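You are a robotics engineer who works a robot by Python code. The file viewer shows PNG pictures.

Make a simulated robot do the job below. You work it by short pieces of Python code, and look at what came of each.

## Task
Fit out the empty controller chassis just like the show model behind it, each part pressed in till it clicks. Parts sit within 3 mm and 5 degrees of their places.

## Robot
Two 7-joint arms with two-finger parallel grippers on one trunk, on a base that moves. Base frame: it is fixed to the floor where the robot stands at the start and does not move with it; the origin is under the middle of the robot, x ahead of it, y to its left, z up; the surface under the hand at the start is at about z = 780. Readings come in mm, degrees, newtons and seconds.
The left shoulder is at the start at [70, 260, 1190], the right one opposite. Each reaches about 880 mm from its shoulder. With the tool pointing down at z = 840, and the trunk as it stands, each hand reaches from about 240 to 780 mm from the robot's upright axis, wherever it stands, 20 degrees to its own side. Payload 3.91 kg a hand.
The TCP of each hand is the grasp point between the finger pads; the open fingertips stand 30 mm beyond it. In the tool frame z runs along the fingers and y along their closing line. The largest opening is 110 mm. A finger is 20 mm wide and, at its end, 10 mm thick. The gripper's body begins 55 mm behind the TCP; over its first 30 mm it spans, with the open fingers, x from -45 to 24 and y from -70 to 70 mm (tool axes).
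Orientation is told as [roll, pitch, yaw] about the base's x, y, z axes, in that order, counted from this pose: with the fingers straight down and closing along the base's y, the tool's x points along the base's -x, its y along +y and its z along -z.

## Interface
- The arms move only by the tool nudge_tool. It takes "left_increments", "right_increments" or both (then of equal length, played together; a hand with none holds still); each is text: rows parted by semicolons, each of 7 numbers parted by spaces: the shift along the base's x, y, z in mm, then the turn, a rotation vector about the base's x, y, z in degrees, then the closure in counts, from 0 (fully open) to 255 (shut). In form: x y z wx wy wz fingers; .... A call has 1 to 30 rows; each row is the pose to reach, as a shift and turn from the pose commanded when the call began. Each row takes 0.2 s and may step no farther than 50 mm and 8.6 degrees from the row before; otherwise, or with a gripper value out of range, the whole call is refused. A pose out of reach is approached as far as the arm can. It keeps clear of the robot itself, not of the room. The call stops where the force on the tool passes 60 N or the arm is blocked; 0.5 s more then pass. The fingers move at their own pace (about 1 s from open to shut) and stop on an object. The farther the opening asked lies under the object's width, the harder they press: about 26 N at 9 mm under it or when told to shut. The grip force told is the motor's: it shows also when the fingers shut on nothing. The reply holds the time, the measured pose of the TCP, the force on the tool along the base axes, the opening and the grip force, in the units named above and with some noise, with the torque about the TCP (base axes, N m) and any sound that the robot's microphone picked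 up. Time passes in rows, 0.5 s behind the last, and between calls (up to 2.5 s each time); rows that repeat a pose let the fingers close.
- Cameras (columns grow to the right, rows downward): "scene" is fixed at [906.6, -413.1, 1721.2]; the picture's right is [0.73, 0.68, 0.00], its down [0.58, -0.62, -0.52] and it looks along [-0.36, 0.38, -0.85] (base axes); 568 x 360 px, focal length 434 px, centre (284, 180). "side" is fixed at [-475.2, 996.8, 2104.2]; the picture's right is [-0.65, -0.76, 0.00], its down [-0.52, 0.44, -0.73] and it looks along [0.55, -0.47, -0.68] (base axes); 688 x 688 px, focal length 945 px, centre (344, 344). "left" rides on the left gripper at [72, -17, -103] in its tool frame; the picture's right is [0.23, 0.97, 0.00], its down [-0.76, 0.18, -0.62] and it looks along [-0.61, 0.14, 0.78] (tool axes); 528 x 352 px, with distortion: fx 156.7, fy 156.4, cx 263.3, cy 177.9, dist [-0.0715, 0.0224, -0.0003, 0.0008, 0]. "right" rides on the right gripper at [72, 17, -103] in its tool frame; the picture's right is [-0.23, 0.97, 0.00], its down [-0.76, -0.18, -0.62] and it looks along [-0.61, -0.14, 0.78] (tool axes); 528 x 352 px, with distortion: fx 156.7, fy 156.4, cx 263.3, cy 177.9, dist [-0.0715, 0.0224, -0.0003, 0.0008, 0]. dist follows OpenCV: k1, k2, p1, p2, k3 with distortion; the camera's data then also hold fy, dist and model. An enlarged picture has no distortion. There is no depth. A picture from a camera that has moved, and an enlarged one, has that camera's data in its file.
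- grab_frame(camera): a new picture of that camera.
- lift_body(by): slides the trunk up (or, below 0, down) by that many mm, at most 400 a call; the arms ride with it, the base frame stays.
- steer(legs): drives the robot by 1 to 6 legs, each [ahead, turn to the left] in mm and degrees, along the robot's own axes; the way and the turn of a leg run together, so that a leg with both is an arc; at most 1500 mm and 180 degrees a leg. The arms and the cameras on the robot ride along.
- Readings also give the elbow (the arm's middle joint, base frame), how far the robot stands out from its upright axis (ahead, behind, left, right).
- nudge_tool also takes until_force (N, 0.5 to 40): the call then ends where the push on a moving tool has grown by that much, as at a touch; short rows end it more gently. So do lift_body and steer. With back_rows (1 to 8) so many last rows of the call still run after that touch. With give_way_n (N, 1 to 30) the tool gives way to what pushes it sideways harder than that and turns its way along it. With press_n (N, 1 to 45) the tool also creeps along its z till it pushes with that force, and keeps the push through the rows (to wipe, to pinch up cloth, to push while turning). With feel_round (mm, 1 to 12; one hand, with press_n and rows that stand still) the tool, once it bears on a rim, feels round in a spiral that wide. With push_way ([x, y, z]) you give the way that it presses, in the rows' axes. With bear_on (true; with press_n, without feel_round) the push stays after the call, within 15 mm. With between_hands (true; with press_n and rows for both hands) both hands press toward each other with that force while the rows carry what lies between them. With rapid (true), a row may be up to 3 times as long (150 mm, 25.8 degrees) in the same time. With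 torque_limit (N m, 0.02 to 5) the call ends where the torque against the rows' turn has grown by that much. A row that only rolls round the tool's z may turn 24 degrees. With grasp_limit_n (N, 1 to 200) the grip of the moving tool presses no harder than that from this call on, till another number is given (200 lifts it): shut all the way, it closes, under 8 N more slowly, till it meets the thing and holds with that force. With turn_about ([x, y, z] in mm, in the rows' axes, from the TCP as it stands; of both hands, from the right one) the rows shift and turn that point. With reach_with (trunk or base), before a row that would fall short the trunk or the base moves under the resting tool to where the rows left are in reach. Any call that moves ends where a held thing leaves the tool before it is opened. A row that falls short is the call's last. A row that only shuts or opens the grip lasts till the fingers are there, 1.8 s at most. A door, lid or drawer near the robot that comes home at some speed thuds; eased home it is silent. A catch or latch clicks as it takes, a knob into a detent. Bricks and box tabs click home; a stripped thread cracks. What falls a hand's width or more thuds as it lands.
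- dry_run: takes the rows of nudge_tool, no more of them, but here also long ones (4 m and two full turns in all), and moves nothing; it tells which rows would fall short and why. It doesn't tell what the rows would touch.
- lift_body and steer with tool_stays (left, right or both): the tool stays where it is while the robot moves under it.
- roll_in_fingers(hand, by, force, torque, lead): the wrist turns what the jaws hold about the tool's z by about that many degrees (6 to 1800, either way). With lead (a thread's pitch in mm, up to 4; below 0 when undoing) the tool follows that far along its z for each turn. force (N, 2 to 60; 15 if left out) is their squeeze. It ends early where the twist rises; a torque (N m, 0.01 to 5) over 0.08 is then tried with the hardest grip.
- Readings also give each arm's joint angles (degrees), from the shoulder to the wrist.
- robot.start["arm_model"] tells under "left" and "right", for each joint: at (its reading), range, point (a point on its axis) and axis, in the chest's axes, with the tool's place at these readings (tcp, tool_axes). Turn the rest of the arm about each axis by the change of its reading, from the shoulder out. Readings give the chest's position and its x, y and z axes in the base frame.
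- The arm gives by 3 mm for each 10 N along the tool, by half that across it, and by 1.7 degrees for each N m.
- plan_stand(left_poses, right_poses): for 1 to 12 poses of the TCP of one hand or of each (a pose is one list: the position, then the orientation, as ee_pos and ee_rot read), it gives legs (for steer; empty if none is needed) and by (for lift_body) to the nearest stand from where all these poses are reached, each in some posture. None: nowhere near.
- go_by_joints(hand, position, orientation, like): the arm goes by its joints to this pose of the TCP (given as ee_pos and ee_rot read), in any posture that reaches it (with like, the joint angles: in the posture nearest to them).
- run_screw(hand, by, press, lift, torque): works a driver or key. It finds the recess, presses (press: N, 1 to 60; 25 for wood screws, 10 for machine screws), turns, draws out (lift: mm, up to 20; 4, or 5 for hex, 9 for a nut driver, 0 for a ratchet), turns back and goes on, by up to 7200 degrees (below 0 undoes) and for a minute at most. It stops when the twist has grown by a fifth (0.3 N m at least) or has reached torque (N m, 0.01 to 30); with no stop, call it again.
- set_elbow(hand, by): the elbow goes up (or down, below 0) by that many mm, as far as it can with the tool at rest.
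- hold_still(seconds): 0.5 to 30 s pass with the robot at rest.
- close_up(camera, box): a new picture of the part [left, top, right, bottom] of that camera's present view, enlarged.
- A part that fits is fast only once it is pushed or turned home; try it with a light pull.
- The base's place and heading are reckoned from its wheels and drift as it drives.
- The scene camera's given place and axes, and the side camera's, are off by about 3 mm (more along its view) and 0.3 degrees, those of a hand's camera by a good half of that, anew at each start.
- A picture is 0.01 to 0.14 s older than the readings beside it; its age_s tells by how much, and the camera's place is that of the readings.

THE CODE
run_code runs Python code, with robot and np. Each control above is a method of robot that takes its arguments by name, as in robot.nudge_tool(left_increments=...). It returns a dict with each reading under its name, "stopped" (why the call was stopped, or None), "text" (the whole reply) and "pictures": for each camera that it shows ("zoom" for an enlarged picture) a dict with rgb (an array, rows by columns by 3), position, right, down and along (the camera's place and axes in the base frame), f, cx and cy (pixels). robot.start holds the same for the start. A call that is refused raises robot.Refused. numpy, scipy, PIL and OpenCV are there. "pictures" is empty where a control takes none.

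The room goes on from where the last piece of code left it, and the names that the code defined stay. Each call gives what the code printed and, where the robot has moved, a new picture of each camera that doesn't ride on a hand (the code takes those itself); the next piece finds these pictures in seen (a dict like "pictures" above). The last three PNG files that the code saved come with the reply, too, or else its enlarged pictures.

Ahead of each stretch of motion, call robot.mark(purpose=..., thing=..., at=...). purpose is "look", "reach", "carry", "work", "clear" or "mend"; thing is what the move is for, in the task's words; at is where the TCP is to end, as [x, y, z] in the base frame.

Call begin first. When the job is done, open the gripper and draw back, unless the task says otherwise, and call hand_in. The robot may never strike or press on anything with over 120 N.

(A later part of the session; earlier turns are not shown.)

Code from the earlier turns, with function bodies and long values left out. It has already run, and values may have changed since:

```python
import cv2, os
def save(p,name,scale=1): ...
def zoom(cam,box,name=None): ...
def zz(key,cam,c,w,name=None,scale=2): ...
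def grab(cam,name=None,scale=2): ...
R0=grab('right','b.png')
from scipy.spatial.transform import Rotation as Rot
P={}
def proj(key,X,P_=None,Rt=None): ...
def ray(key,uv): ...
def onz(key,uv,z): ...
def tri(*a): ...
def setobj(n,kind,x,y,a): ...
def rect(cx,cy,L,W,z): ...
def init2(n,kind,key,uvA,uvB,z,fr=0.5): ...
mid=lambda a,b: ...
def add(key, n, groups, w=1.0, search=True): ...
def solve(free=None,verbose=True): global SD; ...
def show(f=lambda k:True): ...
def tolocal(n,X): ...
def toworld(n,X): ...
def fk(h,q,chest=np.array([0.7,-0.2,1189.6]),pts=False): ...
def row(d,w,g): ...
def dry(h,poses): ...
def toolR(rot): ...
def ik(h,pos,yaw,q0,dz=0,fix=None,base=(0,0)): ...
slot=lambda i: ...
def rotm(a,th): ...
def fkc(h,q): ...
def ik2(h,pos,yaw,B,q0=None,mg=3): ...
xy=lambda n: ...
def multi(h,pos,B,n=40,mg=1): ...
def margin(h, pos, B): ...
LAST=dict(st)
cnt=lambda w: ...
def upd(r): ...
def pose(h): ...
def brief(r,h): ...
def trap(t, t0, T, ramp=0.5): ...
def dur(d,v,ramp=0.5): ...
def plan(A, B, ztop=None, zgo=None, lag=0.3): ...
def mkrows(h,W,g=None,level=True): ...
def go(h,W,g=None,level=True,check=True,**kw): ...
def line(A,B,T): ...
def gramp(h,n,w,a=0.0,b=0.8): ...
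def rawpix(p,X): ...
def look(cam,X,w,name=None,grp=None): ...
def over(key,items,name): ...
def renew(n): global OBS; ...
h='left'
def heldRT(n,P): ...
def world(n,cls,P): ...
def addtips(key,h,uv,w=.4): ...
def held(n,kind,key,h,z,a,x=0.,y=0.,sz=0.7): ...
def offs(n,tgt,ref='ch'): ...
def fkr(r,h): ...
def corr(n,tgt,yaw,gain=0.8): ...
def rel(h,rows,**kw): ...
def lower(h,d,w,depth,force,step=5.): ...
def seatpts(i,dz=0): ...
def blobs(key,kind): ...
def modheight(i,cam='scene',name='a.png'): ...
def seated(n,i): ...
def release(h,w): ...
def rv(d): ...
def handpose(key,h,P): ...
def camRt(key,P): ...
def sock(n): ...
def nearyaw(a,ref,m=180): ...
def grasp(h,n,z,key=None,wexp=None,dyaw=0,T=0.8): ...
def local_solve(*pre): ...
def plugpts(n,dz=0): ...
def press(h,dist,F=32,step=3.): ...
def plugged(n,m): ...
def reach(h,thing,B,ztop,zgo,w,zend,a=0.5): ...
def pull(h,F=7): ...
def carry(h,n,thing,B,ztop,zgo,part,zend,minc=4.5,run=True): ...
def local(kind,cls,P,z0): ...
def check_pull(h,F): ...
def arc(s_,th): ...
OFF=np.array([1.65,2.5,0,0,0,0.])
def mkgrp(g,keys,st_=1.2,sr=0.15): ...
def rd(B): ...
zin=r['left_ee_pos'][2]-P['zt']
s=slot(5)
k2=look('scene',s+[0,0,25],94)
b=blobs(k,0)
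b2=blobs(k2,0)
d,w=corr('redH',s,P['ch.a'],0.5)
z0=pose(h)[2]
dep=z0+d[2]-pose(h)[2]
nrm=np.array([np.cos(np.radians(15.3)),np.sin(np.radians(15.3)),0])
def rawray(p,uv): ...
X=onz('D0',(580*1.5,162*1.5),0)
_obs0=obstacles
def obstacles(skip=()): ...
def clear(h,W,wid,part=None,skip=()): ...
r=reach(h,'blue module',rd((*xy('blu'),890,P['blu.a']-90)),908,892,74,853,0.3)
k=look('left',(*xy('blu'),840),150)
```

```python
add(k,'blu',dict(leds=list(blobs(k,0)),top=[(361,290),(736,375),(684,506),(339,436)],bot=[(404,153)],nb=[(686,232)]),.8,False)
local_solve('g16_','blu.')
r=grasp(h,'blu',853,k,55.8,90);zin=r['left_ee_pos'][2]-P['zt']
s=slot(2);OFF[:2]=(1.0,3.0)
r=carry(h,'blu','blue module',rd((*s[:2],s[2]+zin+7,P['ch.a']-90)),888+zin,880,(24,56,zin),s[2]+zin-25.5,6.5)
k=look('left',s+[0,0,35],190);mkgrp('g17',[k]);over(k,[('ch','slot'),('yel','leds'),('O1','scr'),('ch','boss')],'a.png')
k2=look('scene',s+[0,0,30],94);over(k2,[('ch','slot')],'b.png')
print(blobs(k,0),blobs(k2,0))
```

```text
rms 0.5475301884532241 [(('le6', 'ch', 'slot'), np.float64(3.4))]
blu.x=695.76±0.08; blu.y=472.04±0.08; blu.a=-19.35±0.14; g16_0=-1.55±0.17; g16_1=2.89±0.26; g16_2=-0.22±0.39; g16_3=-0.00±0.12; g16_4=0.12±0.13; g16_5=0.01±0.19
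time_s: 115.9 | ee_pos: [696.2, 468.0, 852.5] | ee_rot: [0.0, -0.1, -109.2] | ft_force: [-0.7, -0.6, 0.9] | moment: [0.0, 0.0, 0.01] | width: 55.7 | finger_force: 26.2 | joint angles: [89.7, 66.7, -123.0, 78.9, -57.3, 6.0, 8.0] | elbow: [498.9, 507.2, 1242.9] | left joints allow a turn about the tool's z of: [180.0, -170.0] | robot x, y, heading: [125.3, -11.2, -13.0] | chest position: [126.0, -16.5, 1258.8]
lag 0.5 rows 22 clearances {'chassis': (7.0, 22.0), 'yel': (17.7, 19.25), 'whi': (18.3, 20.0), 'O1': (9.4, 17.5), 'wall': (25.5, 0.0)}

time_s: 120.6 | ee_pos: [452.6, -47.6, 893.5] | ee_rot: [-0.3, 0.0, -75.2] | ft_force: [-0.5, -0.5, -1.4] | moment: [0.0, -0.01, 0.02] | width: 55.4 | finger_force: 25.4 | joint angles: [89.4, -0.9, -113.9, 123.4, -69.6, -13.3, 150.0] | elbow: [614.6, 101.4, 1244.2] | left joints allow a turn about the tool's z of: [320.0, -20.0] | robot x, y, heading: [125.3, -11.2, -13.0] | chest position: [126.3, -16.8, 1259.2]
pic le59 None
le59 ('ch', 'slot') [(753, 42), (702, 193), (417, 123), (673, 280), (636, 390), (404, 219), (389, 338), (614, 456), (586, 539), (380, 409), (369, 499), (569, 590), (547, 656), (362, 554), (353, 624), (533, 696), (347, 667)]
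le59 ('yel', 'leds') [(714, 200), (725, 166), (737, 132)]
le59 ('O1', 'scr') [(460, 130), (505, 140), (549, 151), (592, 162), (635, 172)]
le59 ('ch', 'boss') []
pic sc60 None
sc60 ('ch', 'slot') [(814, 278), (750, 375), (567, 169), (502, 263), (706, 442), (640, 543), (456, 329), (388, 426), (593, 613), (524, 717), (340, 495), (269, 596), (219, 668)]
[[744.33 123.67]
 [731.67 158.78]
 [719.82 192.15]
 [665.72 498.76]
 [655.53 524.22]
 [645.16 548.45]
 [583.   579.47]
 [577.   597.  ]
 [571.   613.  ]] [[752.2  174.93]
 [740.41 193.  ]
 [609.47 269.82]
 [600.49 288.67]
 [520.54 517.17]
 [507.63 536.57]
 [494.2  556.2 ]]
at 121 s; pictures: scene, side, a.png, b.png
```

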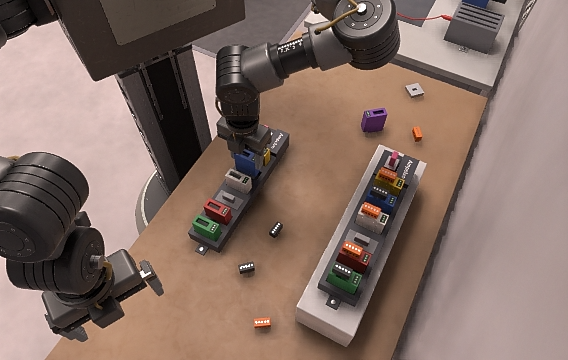

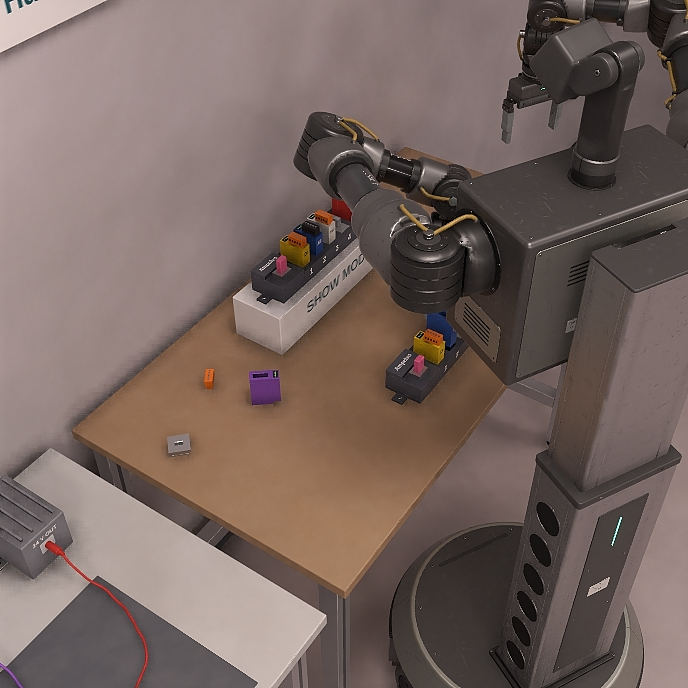

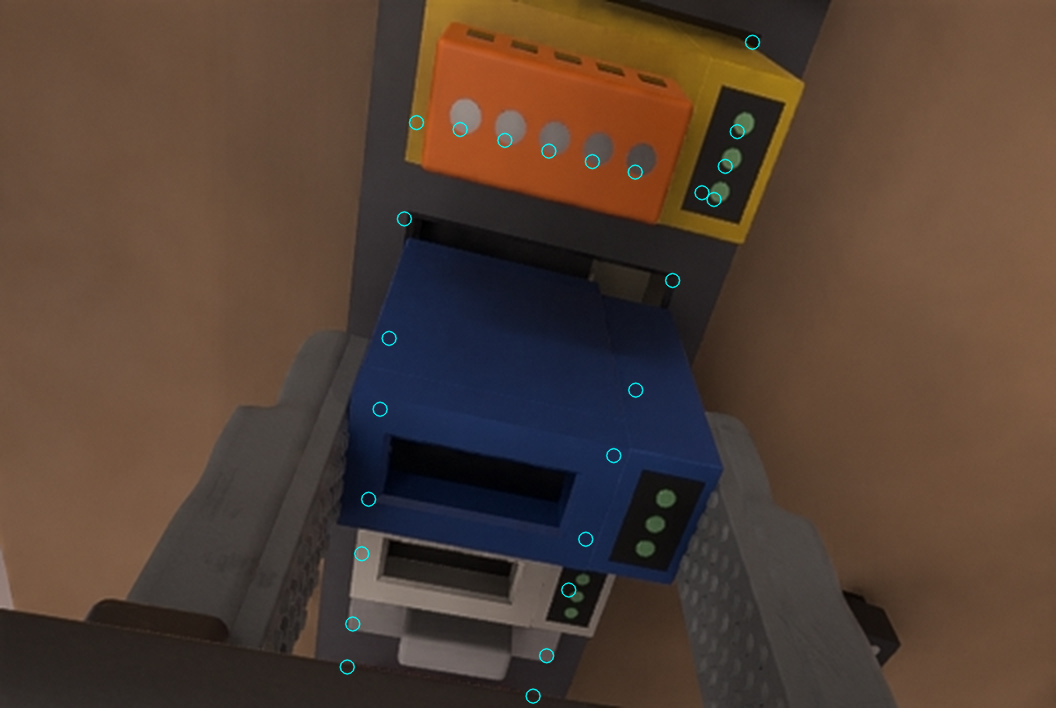

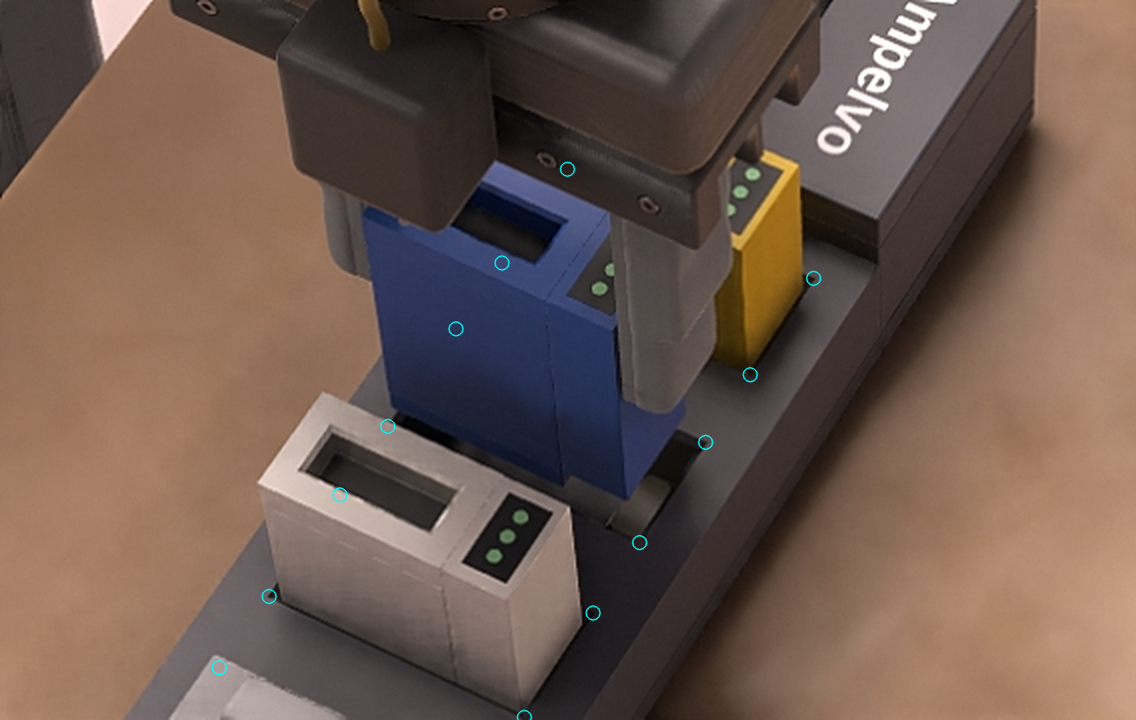

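```python
b=blobs(k,0);b2=blobs(k2,0)
add(k,'yel',dict(leds=list(b[:3])),.4,False)
add(k,'whi',dict(leds=list(b[6:9])),.6,False)
add(k,'ch',dict(slot=[(409,212),(677,274),(760,35)]),.6,False)
held('bluH','mod',k,'left',zin,90)
add(k,'bluH',dict(leds=list(b[3:6]),top=[(722,469),(671,585),(338,523)],nb=[(667,309)],bot=[(411,239)]),.8,False)
add(k2,'bluH',dict(leds=[(600.5,288.7)],top=[(363,218)],nb=[(627,500),(686,413)],bot=[(392,408)]),.8,False)
local_solve('g17_','bluH.')
offs('bluH',s);d,w=corr('bluH',s,P['ch.a'],0.5)
assert np.linalg.norm(d[:2])<3.5 and abs(w).max()<1.2
z0=pose(h)[2];robot.mark(purpose='work',thing='blue module',at=[*s[:2],z0+d[2]-25.5])
d[:2]*=0.85
r=lower(h,d,w,14,10)
dep=z0+d[2]-pose(h)[2];print('depth',dep)
assert dep>11 and not r['stopped']
r=press(h,25.5-14+7.5,35,4);print('depth',z0+d[2]-pose(h)[2])
modheight(2)
```

```text
rms 0.5490022831213857 [(('le6', 'ch', 'slot'), np.float64(3.4))]
g17_0=0.95±0.19; g17_1=1.66±0.19; g17_2=0.18±0.33; g17_3=-0.11±0.13; g17_4=0.03±0.13; g17_5=0.23±0.15; bluH.x=1.13±0.20; bluH.y=0.20±0.18; bluH.z=73.47±0.27; bluH.a=90.13±0.21; bluH.rx=0.11±0.18; bluH.ry=-0.20±0.17
bottom [453.05 -45.04 820.21] euler [ 0.01  0.15 15.16] ref yaw 15.32 need shift [ 0.07  1.35 -7.42]
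corr [-0.03  1.33 -7.42] [ 0.02 -0.08  0.16]
time_s: 122.3 | ee_pos: [454.7, -46.7, 873.9] | ee_rot: [-0.5, -0.1, -74.7] | ft_force: [0.1, 0.4, 2.3] | moment: [-0.01, 0.0, -0.02] | width: 55.4 | finger_force: 25.5 | joint angles: [87.3, -1.0, -116.5, 121.2, -67.9, -15.6, 148.3] | elbow: [614.2, 101.5, 1229.8] | left joints allow a turn about the tool's z of: [320.0, -20.0] | robot x, y, heading: [125.3, -11.2, -13.0] | chest position: [125.9, -15.5, 1260.2]
depth 12.18066201355839
time_s: 123.8 | ee_pos: [452.6, -47.3, 860.5] | ee_rot: [0.0, -0.4, -74.9] | ft_force: [1.1, -0.5, 21.6] | moment: [0.1, -0.01, -0.02] | width: 55.4 | finger_force: 25.5 | joint angles: [85.5, -1.0, -117.5, 119.8, -67.6, -17.4, 147.0] | elbow: [611.4, 104.4, 1217.9] | left joints allow a turn about the tool's z of: [320.0, -20.0] | robot x, y, heading: [125.4, -11.2, -13.0] | chest position: [125.2, -14.9, 1260.4] | heard: snap
depth 25.580662013558367
pic sc61 None
sc61  [(525, 373), (537, 354), (550, 336)]
[[525.65 372.47]]
at 124 s; pictures: scene, side, a.png
```

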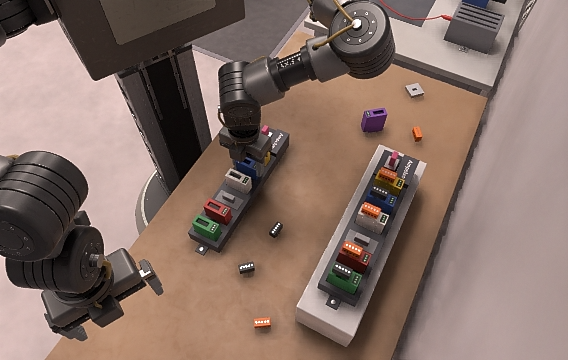

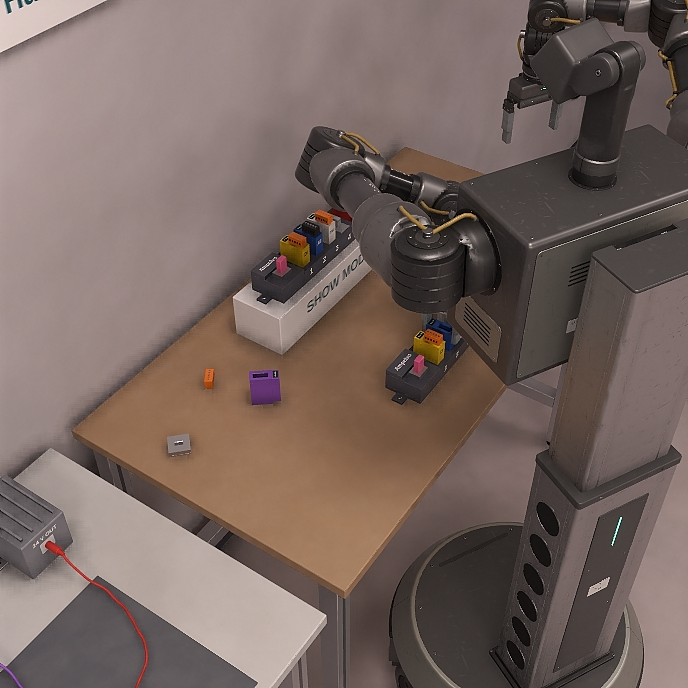

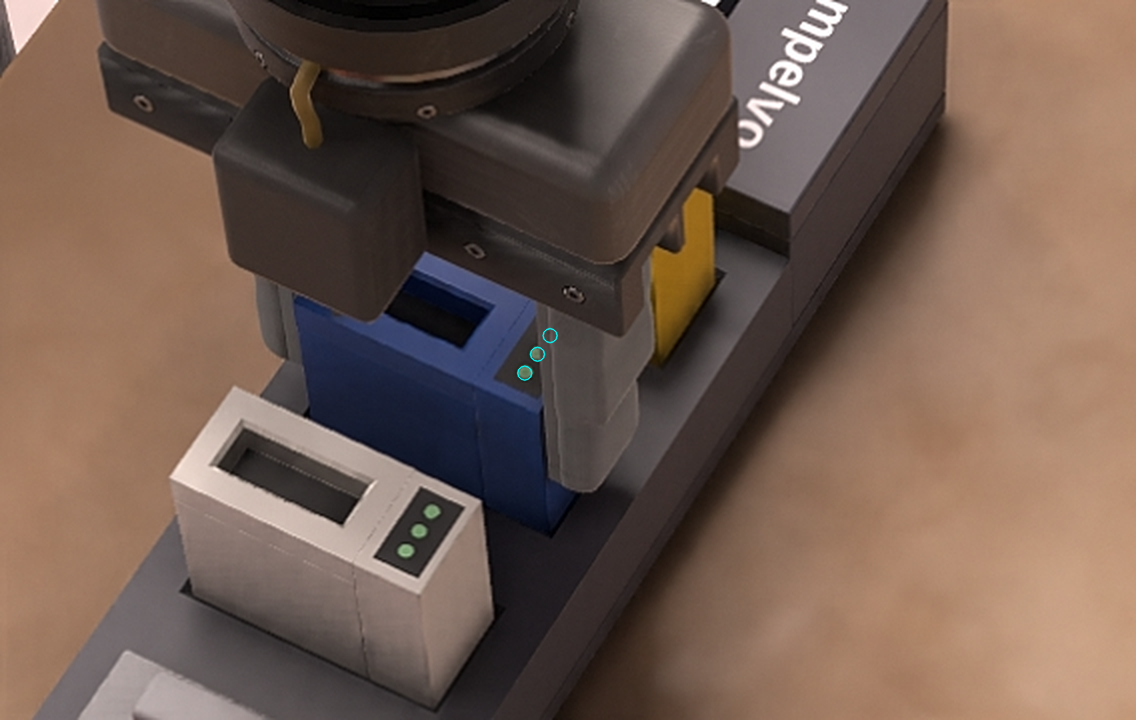

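```python
check_pull(h,5)
seated('blu',2)
def bow(W,A,vec):
    u=np.linalg.norm(W[:,:2]-A[:2],axis=1)/np.linalg.norm(W[-1,:2]-A[:2]);W=W.copy();W[:,:2]+=np.sin(np.pi*u)[:,None]*np.array(vec);return W
robot.mark(purpose='clear',thing='blue module',at=[*slot(2)[:2],915])
r=release(h,66);assert 'heard' not in r
OFF[:2]=(-1.0,3.0)
W=bow(plan(pose(h),rd((*xy('O2'),850,P['O2.a']-90)),920,906,0.45),pose(h),(-18,10));g=gramp(h,len(W),50,0.4,0.9)
assert clear(h,W,110*(1-g/255))>1
robot.mark(purpose='reach',thing='orange plug',at=[*xy('O2'),820])
r=go(h,W,g)
k=look('left',(*xy('O2'),805),120);mkgrp('g18',[k],2.0);over(k,[('O2','scr')],'a.png')
modheight(2,name='b.png')
```

```text
time_s: 124.7 | ee_pos: [453.0, -47.1, 860.7] | ee_rot: [-0.4, -0.4, -74.7] | ft_force: [-2.0, -1.9, -11.3] | moment: [-0.13, 0.12, -0.01] | width: 55.4 | finger_force: 25.9 | joint angles: [85.6, -0.8, -117.2, 120.1, -67.6, -17.2, 146.9] | elbow: [609.4, 104.5, 1215.1] | left joints allow a turn about the tool's z of: [320.0, -20.0] | robot x, y, heading: [125.3, -11.2, -13.0] | chest position: [127.3, -15.9, 1260.5]
rose by 0.20000000000004547
time_s: 126.0 | ee_pos: [452.2, -46.6, 861.3] | ee_rot: [-0.5, -0.4, -74.7] | ft_force: [0.3, 0.6, -0.4] | mean force: [0.12, -0.55, 0.29] | moment: [0.01, -0.02, -0.02] | width: 66.3 | finger_force: 0.0 | joint angles: [85.5, -0.7, -117.2, 120.1, -67.6, -17.3, 146.9] | elbow: [609.4, 104.5, 1215.1] | left joints allow a turn about the tool's z of: [320.0, -20.0] | robot x, y, heading: [125.4, -11.2, -13.0] | chest position: [126.8, -15.7, 1260.8]
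rows 19 clearances {'chassis': (18.5, 0.0), 'yel': (23.5, 0.0), 'blu': (3.2, 2.0), 'O1': (16.3, 5.75), 'O2': (16.5, 19.0), 'plinth': (34.3, 11.75), 'model': (38.9, 12.5), 'wall': (40.6, 17.0)}
time_s: 130.3 | ee_pos: [689.2, 354.4, 852.5] | ee_rot: [0.3, 0.2, -130.3] | ft_force: [-0.4, -0.8, 0.2] | moment: [-0.01, 0.01, -0.01] | width: 50.7 | finger_force: 0.1 | joint angles: [89.4, 59.9, -121.3, 93.0, -58.1, -2.1, 5.7] | elbow: [532.1, 479.5, 1242.7] | left joints allow a turn about the tool's z of: [180.0, -170.0] | robot x, y, heading: [125.3, -11.2, -13.0] | chest position: [126.7, -14.7, 1262.2]
pic le62 None
le62 ('O2', 'scr') [(452, 370), (501, 380), (549, 390), (597, 400), (645, 410)]
pic sc63 None
sc63  [(525, 373), (537, 354), (550, 336)]
[[553.5  334.83]
 [541.18 352.82]
 [528.42 372.  ]]
above seat by 0.28 across px [ 3.61 -0.32]
at 130 s; pictures: scene, side, a.png, b.png
```

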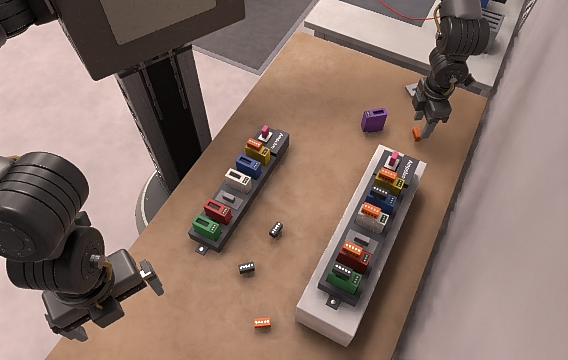

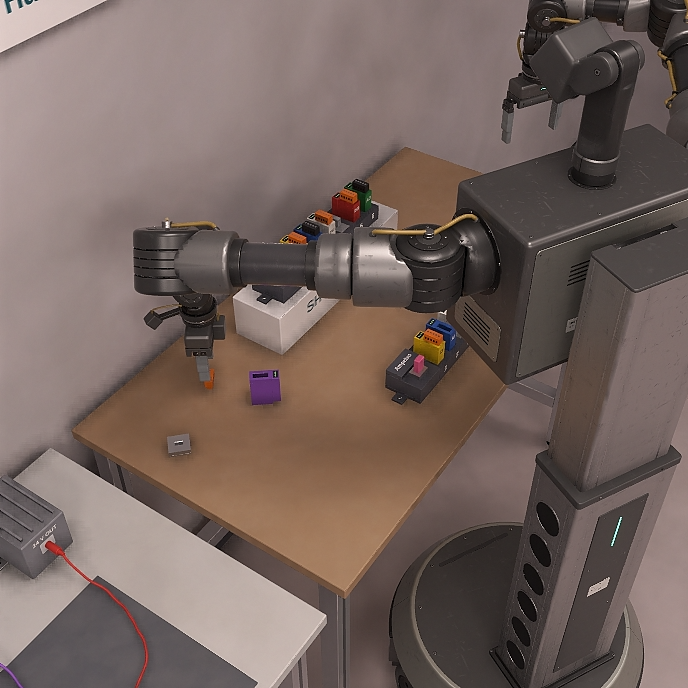

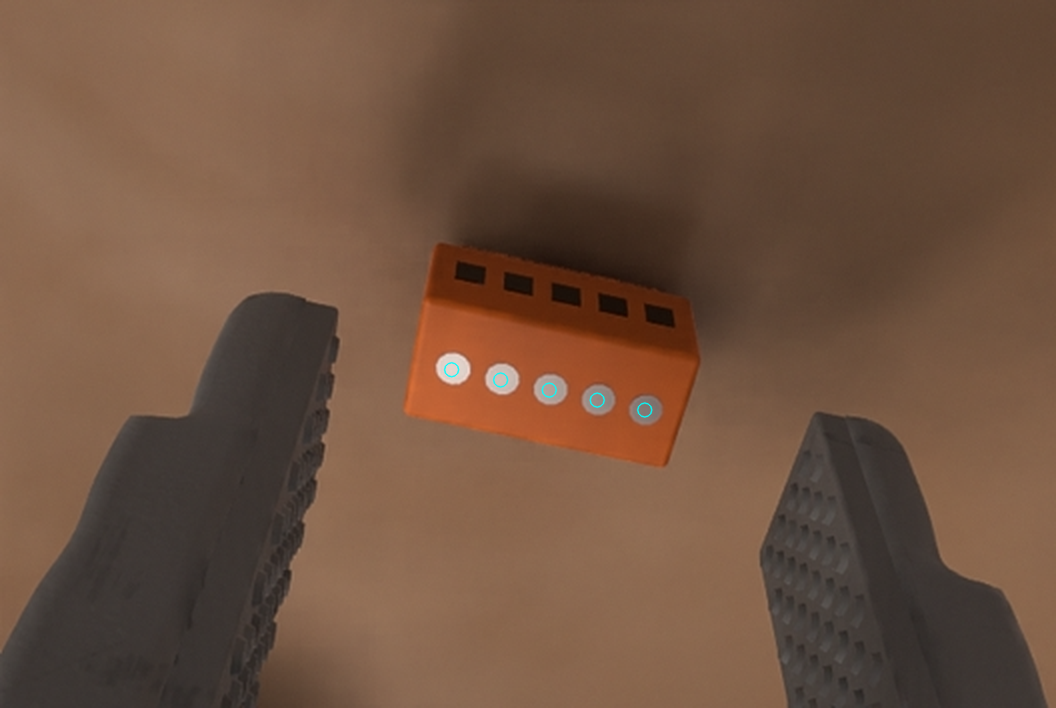

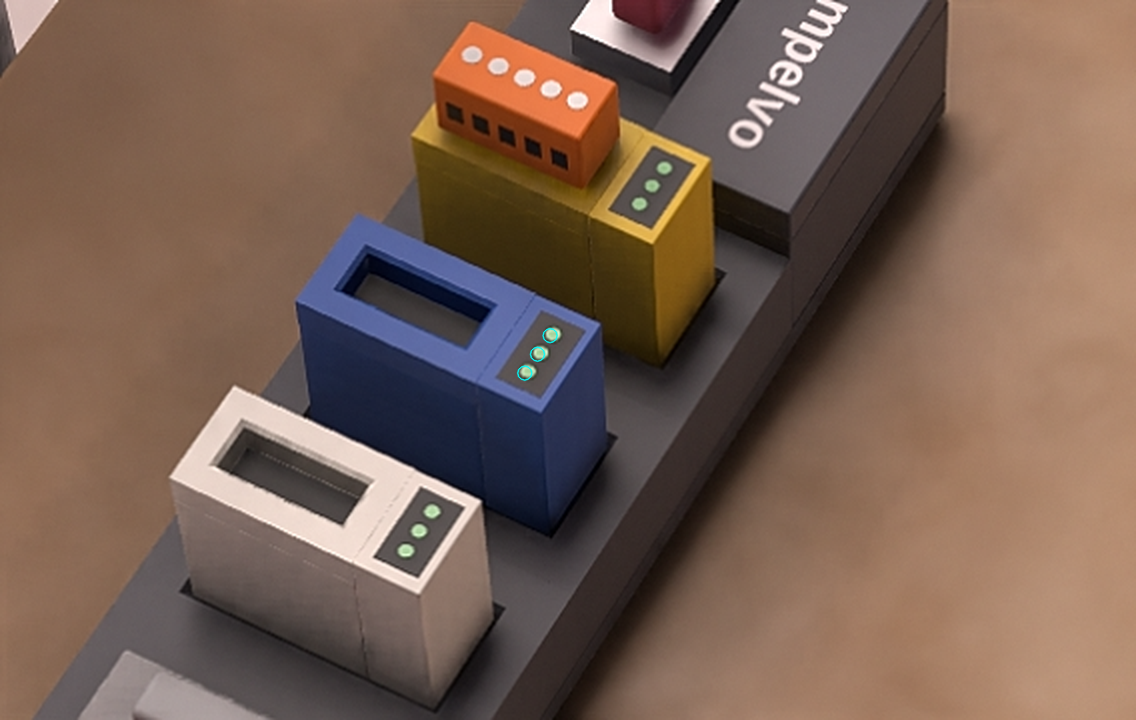

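```python
def check_pull(h,F):
    z=pose(h)[2];f=LAST[h+'_ft_force'];up=0.34*(f[2]+F)+0.5
    r=rel(h,[[0,0,up*u,0,0,0,255] for u in(0.35,0.65,0.87,1)])
    for _ in range(2):
        if 'heard' not in r and r[h+'_ft_force'][2]>-0.65*F and pose(h)[2]-z<1.0:
            up=0.4*(r[h+'_ft_force'][2]+F);r=rel(h,[[0,0,up*u,0,0,0,255] for u in(0.55,1)])
    print('rose by',pose(h)[2]-z)
    assert r[h+'_ft_force'][2]<-1.5 and pose(h)[2]-z<1.0 and 'heard' not in r
add('sc63','blu',dict(leds=[(552.5,334.8),(540.5,353),(527.8,372)],top=[(357,213),(296,300),(540,412),(600,323)],sock=[(364,245),(497,305),(471,349),(334,288)]),1,False)
add(k,'O2',dict(scr=[(453,368.5),(502,379),(550.5,389),(598.5,399.5),(646,410)]),1,False)
local_solve('g18_','blu.')
r=grasp(h,'O2',819.5,k,None,90);zin=r['left_ee_pos'][2]-P['zt']
assert 29<r['left_width']<36 and not r['stopped']
s=sock('whi');OFF[:2]=(1.3,2.2)
W=bow(plan(pose(h),rd((*s[:2],s[2]+zin+5.5,P['whi.a']-90)),888+zin,860,0.45),pose(h),(-15,8))
assert clear(h,W,33,(16,34,zin),('O2',))>4.5
robot.mark(purpose='carry',thing='orange plug',at=[*s[:2],s[2]+zin-7])
r=go(h,W)
k=look('left',s,150);mkgrp('g19',[k]);over(k,[('whi','top'),('whi','leds'),('blu','top')],'a.png')
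k2=look('scene',s,94);over(k2,[('whi','top'),('whi','sock')],'b.png')
print(blobs(k,0),blobs(k2,0))
```

```text
rms 0.5590714961376805 [(('le6', 'ch', 'slot'), np.float64(3.4)), (('sc63', 'blu', 'sock'), np.float64(5.2))]
blu.x=453.25±0.37; blu.y=-43.08±0.31; blu.a=15.19±0.20; blu.z=787.36±0.69; g18_0=-1.19±0.21; g18_1=2.98±0.32; g18_2=-0.01±0.65; g18_3=0.01±0.15; g18_4=0.01±0.15; g18_5=0.09±0.26
time_s: 131.9 | ee_pos: [686.4, 351.8, 818.2] | ee_rot: [-0.1, 0.1, -130.4] | ft_force: [-0.6, 0.5, 1.3] | moment: [-0.01, 0.01, -0.02] | width: 33.0 | finger_force: 25.5 | joint angles: [84.5, 58.1, -121.3, 89.9, -54.1, -3.0, 4.8] | elbow: [538.2, 470.4, 1224.9] | left joints allow a turn about the tool's z of: [180.0, -170.0] | robot x, y, heading: [125.3, -11.2, -13.0] | chest position: [126.7, -14.5, 1262.2]
rows 20 clearances {'whi': (5.4, 20.0), 'O1': (22.9, 14.5), 'plinth': (35.4, 7.75), 'model': (27.6, 7.25), 'wall': (39.1, 0.0)}
time_s: 136.4 | ee_pos: [456.8, -93.5, 901.6] | ee_rot: [-0.2, 0.1, -74.6] | ft_force: [0.8, 1.1, 0.6] | moment: [0.01, 0.01, 0.04] | width: 33.0 | finger_force: 26.2 | joint angles: [89.5, -5.8, -112.2, 115.0, -69.8, -9.5, 147.8] | elbow: [601.0, 71.4, 1252.3] | left joints allow a turn about the tool's z of: [320.0, -20.0] | robot x, y, heading: [125.3, -11.2, -13.0] | chest position: [125.2, -14.9, 1266.8]
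pic le64 None
le64 ('whi', 'top') [(762, 349), (708, 481), (392, 264), (367, 410)]
le64 ('whi', 'leds') [(681, 438), (692, 410), (703, 381)]
le64 ('blu', 'top') [(904, 3), (824, 195), (421, 92)]
pic sc65 None
sc65 ('whi', 'top') [(724, 380), (662, 473), (478, 266), (414, 357)]
sc65 ('whi', 'sock') [(619, 360), (587, 407), (486, 299), (453, 345)]
[[830.21  56.73]
 [814.36  98.53]
 [798.75 138.75]
 [700.15 383.98]] [[907.5   48.5 ]
 [895.44  66.11]
 [882.92  84.83]
 [797.08 213.8 ]
 [784.   232.  ]
 [771.92 251.42]
 [675.18 391.18]
 [662.52 410.92]
 [649.82 431.  ]]
at 136 s; pictures: scene, side, a.png, b.png
```

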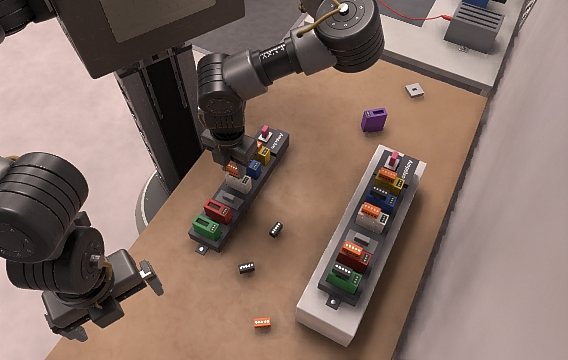

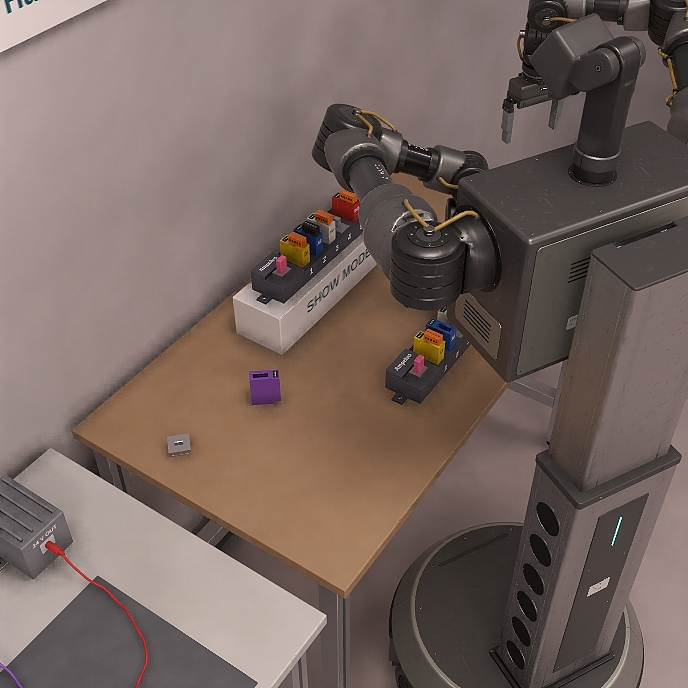

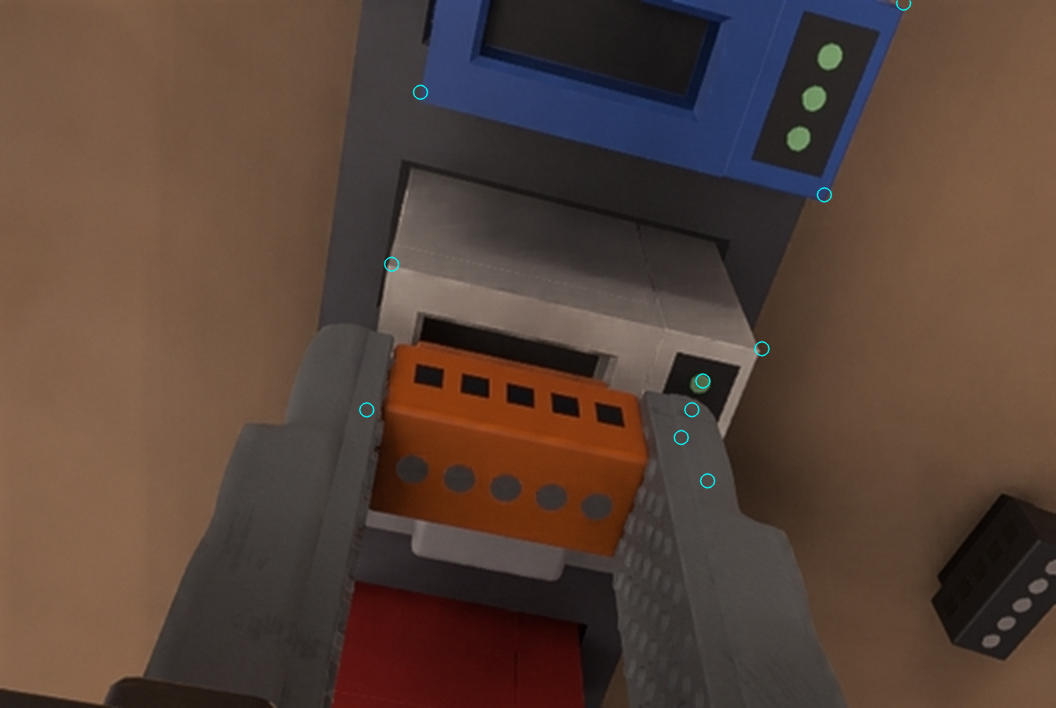

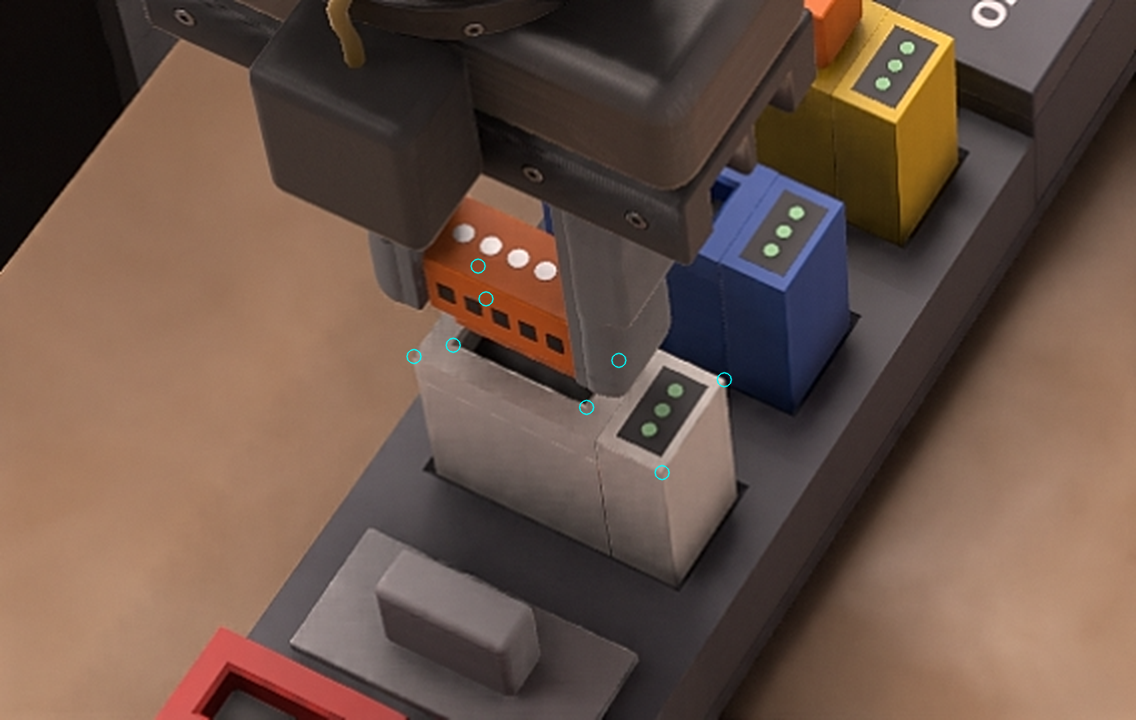

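```python
b=blobs(k,0);b2=blobs(k2,0)
add(k,'blu',dict(leds=list(b[:3]),top=[(421,99),(822,200)]),.8,False)
add(k,'whi',dict(top=[(389,266),(758,350)],sock=[(416,312),(616,356)]),.7,False)
add(k,'ch',dict(slot=[(402,160),(730,240)]),.6,False)
add(k2,'whi',dict(leds=list(b2[6:9])),1,False)
held('O2H','plug',k,'left',zin,90)
add(k,'O2H',dict(scr=[(412,469),(459,478.5),(505.5,487.5),(551,497),(597,506)]),1)
add(k2,'O2H',dict(scr=[(463.5,233),(490.5,245.5),(518,258),(545.5,270.5)]),1,False)
local_solve('g19_','O2H.','whi.','blu.')
s=sock('whi');offs('O2H',s,'whi');d,w=corr('O2H',s,P['whi.a'],0.5)
assert np.linalg.norm(d[:2])<3.5 and abs(w).max()<1.2
z0=pose(h)[2];robot.mark(purpose='work',thing='orange plug',at=[*s[:2],z0+d[2]-7])
d[:2]*=0.8
r=lower(h,d,w,3,10,3)
print('depth',z0+d[2]-pose(h)[2])
k2=look('scene',s,94);over(k2,[plugpts('whi')],'b.png')
```

```text
rms 0.5551697234528219 [(('le6', 'ch', 'slot'), np.float64(3.4)), (('sc63', 'blu', 'sock'), np.float64(5.0))]
whi.x=465.57±0.09; whi.y=-88.29±0.07; whi.a=15.41±0.16; blu.x=453.58±0.12; blu.y=-43.30±0.10; blu.a=15.25±0.16; whi.z=787.38±0.16; blu.z=787.92±0.22; g19_0=1.46±0.17; g19_1=2.51±0.18; g19_2=-0.22±0.33; g19_3=0.03±0.13; g19_4=-0.02±0.13; g19_5=0.17±0.16; O2H.x=0.77±0.25; O2H.y=-0.17±0.20; O2H.z=39.07±0.28; O2H.a=89.94±0.41; O2H.rx=-0.01±0.40; O2H.ry=-0.03±0.43
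bottom [457.76 -90.24 862.31] euler [ 0.11  0.14 15.51] ref yaw 15.41 need shift [ 0.62 -0.04 -7.5 ]
corr [ 0.57 -0.01 -7.5 ] [-0.04 -0.08 -0.1 ]
time_s: 137.6 | ee_pos: [456.7, -93.5, 890.9] | ee_rot: [-0.2, 0.1, -74.6] | ft_force: [0.9, 0.7, 0.0] | moment: [0.04, 0.01, -0.01] | width: 33.0 | finger_force: 26.1 | joint angles: [88.1, -6.0, -113.1, 113.6, -69.4, -10.5, 146.6] | elbow: [602.0, 67.7, 1241.8] | left joints allow a turn about the tool's z of: [320.0, -20.0] | robot x, y, heading: [125.3, -11.2, -13.0] | chest position: [125.3, -14.8, 1266.8]
depth 3.203583340088244
pic sc66 None
sc66  [(473, 277), (500, 289), (527, 301), (554, 314), (581, 326)]
at 138 s; pictures: scene, side, b.png
```

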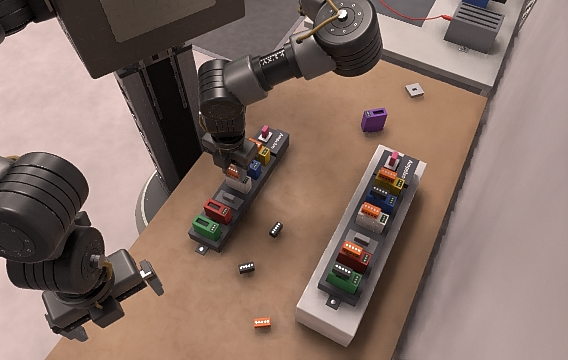

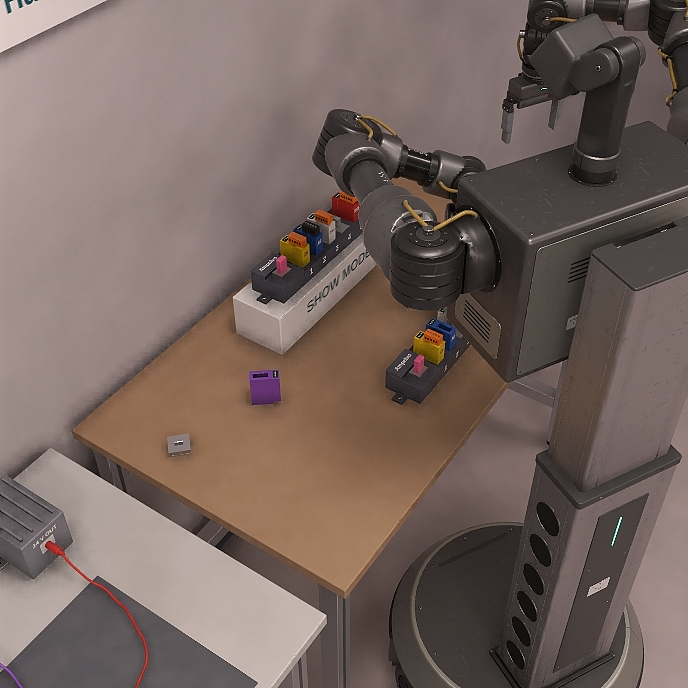

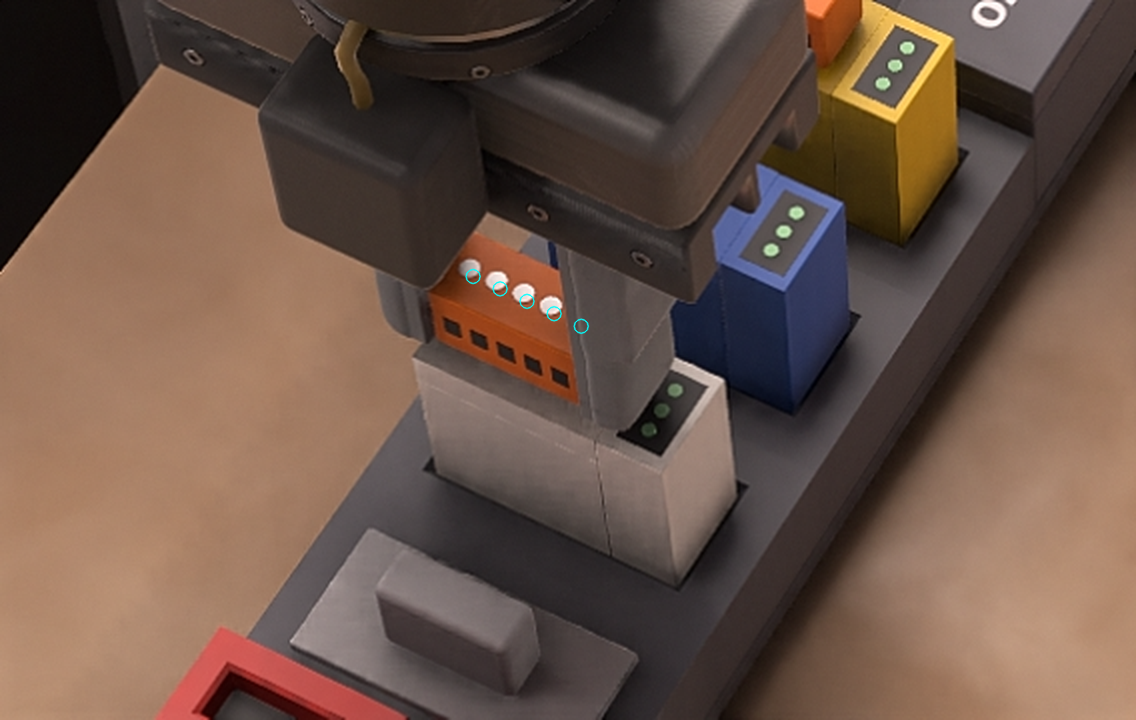

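```python
r=press(h,10.5);print('depth',z0+d[2]-pose(h)[2])
k2=look('scene',s,94);over(k2,[plugpts('whi')],'b.png')
assert r.get('heard')=='snap'
check_pull(h,3.5)
```

```text
time_s: 138.8 | ee_pos: [456.9, -93.4, 886.9] | ee_rot: [0.3, 0.0, -74.6] | ft_force: [3.3, 1.8, 21.9] | moment: [0.13, 0.03, 0.01] | width: 33.0 | finger_force: 26.3 | joint angles: [87.6, -6.2, -113.5, 113.4, -69.6, -11.3, 146.7] | elbow: [599.7, 65.9, 1236.8] | left joints allow a turn about the tool's z of: [320.0, -20.0] | robot x, y, heading: [125.4, -11.2, -13.0] | chest position: [125.4, -14.4, 1267.4] | heard: snap
depth 7.203583340088244
pic sc67 None
sc67  [(473, 277), (500, 289), (527, 301), (554, 314), (581, 326)]
time_s: 139.8 | ee_pos: [457.1, -93.2, 887.0] | ee_rot: [0.1, -0.1, -74.6] | ft_force: [2.0, 0.1, -6.6] | moment: [-0.07, -0.06, 0.0] | width: 33.0 | finger_force: 26.1 | joint angles: [87.7, -6.0, -113.4, 113.8, -69.6, -11.4, 146.9] | elbow: [602.6, 70.7, 1239.4] | left joints allow a turn about the tool's z of: [320.0, -20.0] | robot x, y, heading: [125.3, -11.2, -13.0] | chest position: [127.4, -15.9, 1265.7]
rose by 0.10000000000002274
at 140 s; pictures: scene, side, b.png
```

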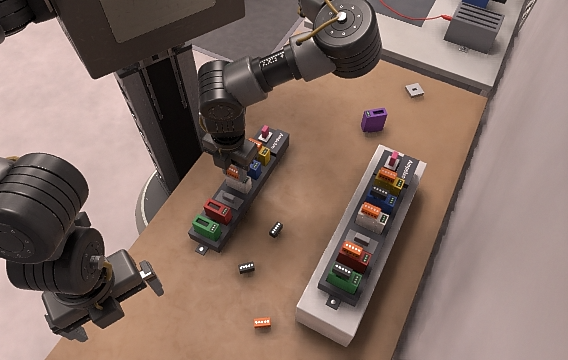

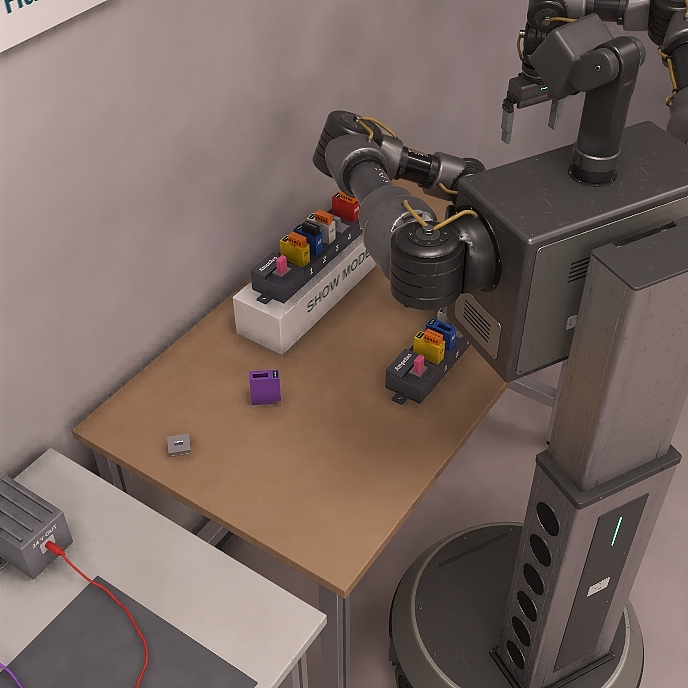

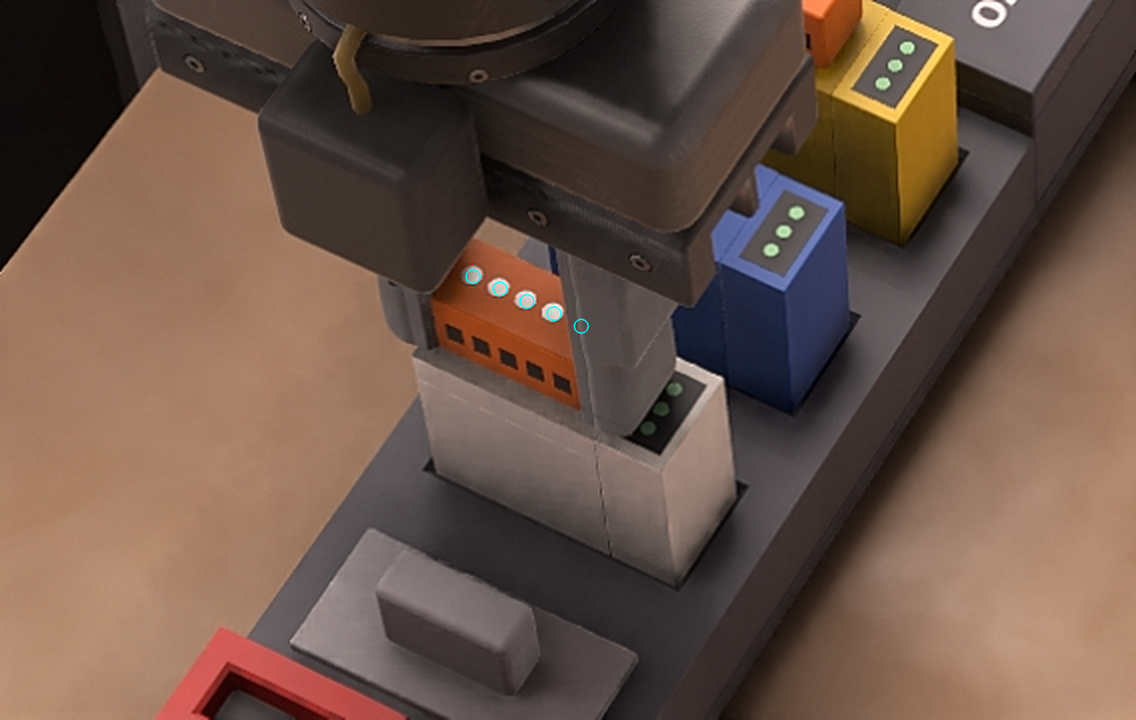

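```python
plugged('O2','whi')
robot.mark(purpose='clear',thing='orange plug',at=[*s[:2],915])
r=release(h,43);assert 'heard' not in r
r=reach(h,'black plug',rd((*xy('B1'),850,P['B1.a']-180)),916,908,30,820,0.45)
k=look('left',(*xy('B1'),805),120);mkgrp('g20',[k],2.0);over(k,[('B1','scr')],'a.png')
```

```text
time_s: 141.2 | ee_pos: [457.2, -93.4, 886.9] | ee_rot: [0.1, 0.0, -74.6] | ft_force: [0.4, -0.4, -0.6] | mean force: [0.23, -0.23, 0.08] | moment: [0.02, 0.03, -0.01] | width: 43.0 | finger_force: 0.1 | joint angles: [87.6, -6.0, -113.3, 113.6, -69.6, -11.3, 146.7] | elbow: [602.6, 70.7, 1239.4] | left joints allow a turn about the tool's z of: [320.0, -20.0] | robot x, y, heading: [125.3, -11.2, -13.0] | chest position: [125.4, -14.7, 1266.6]
rows 10 clearances {'whi': (2.0, 0.0), 'O2': (4.4, 1.75), 'B1': (16.1, 10.0)}
time_s: 143.6 | ee_pos: [603.7, -107.8, 851.1] | ee_rot: [0.4, 0.1, -82.0] | ft_force: [-0.8, -0.5, -0.1] | moment: [0.01, -0.01, 0.0] | width: 29.8 | finger_force: 0.0 | joint angles: [86.6, -1.9, -118.6, 84.6, -61.5, -1.2, 108.6] | elbow: [608.8, 95.0, 1229.9] | left joints allow a turn about the tool's z of: [290.0, -70.0] | robot x, y, heading: [125.3, -11.2, -13.0] | chest position: [127.0, -15.9, 1267.5]
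pic le68 None
le68 ('B1', 'scr') [(482, 466), (492, 424), (503, 381), (515, 335), (526, 287)]
at 144 s; pictures: scene, side, a.png
```

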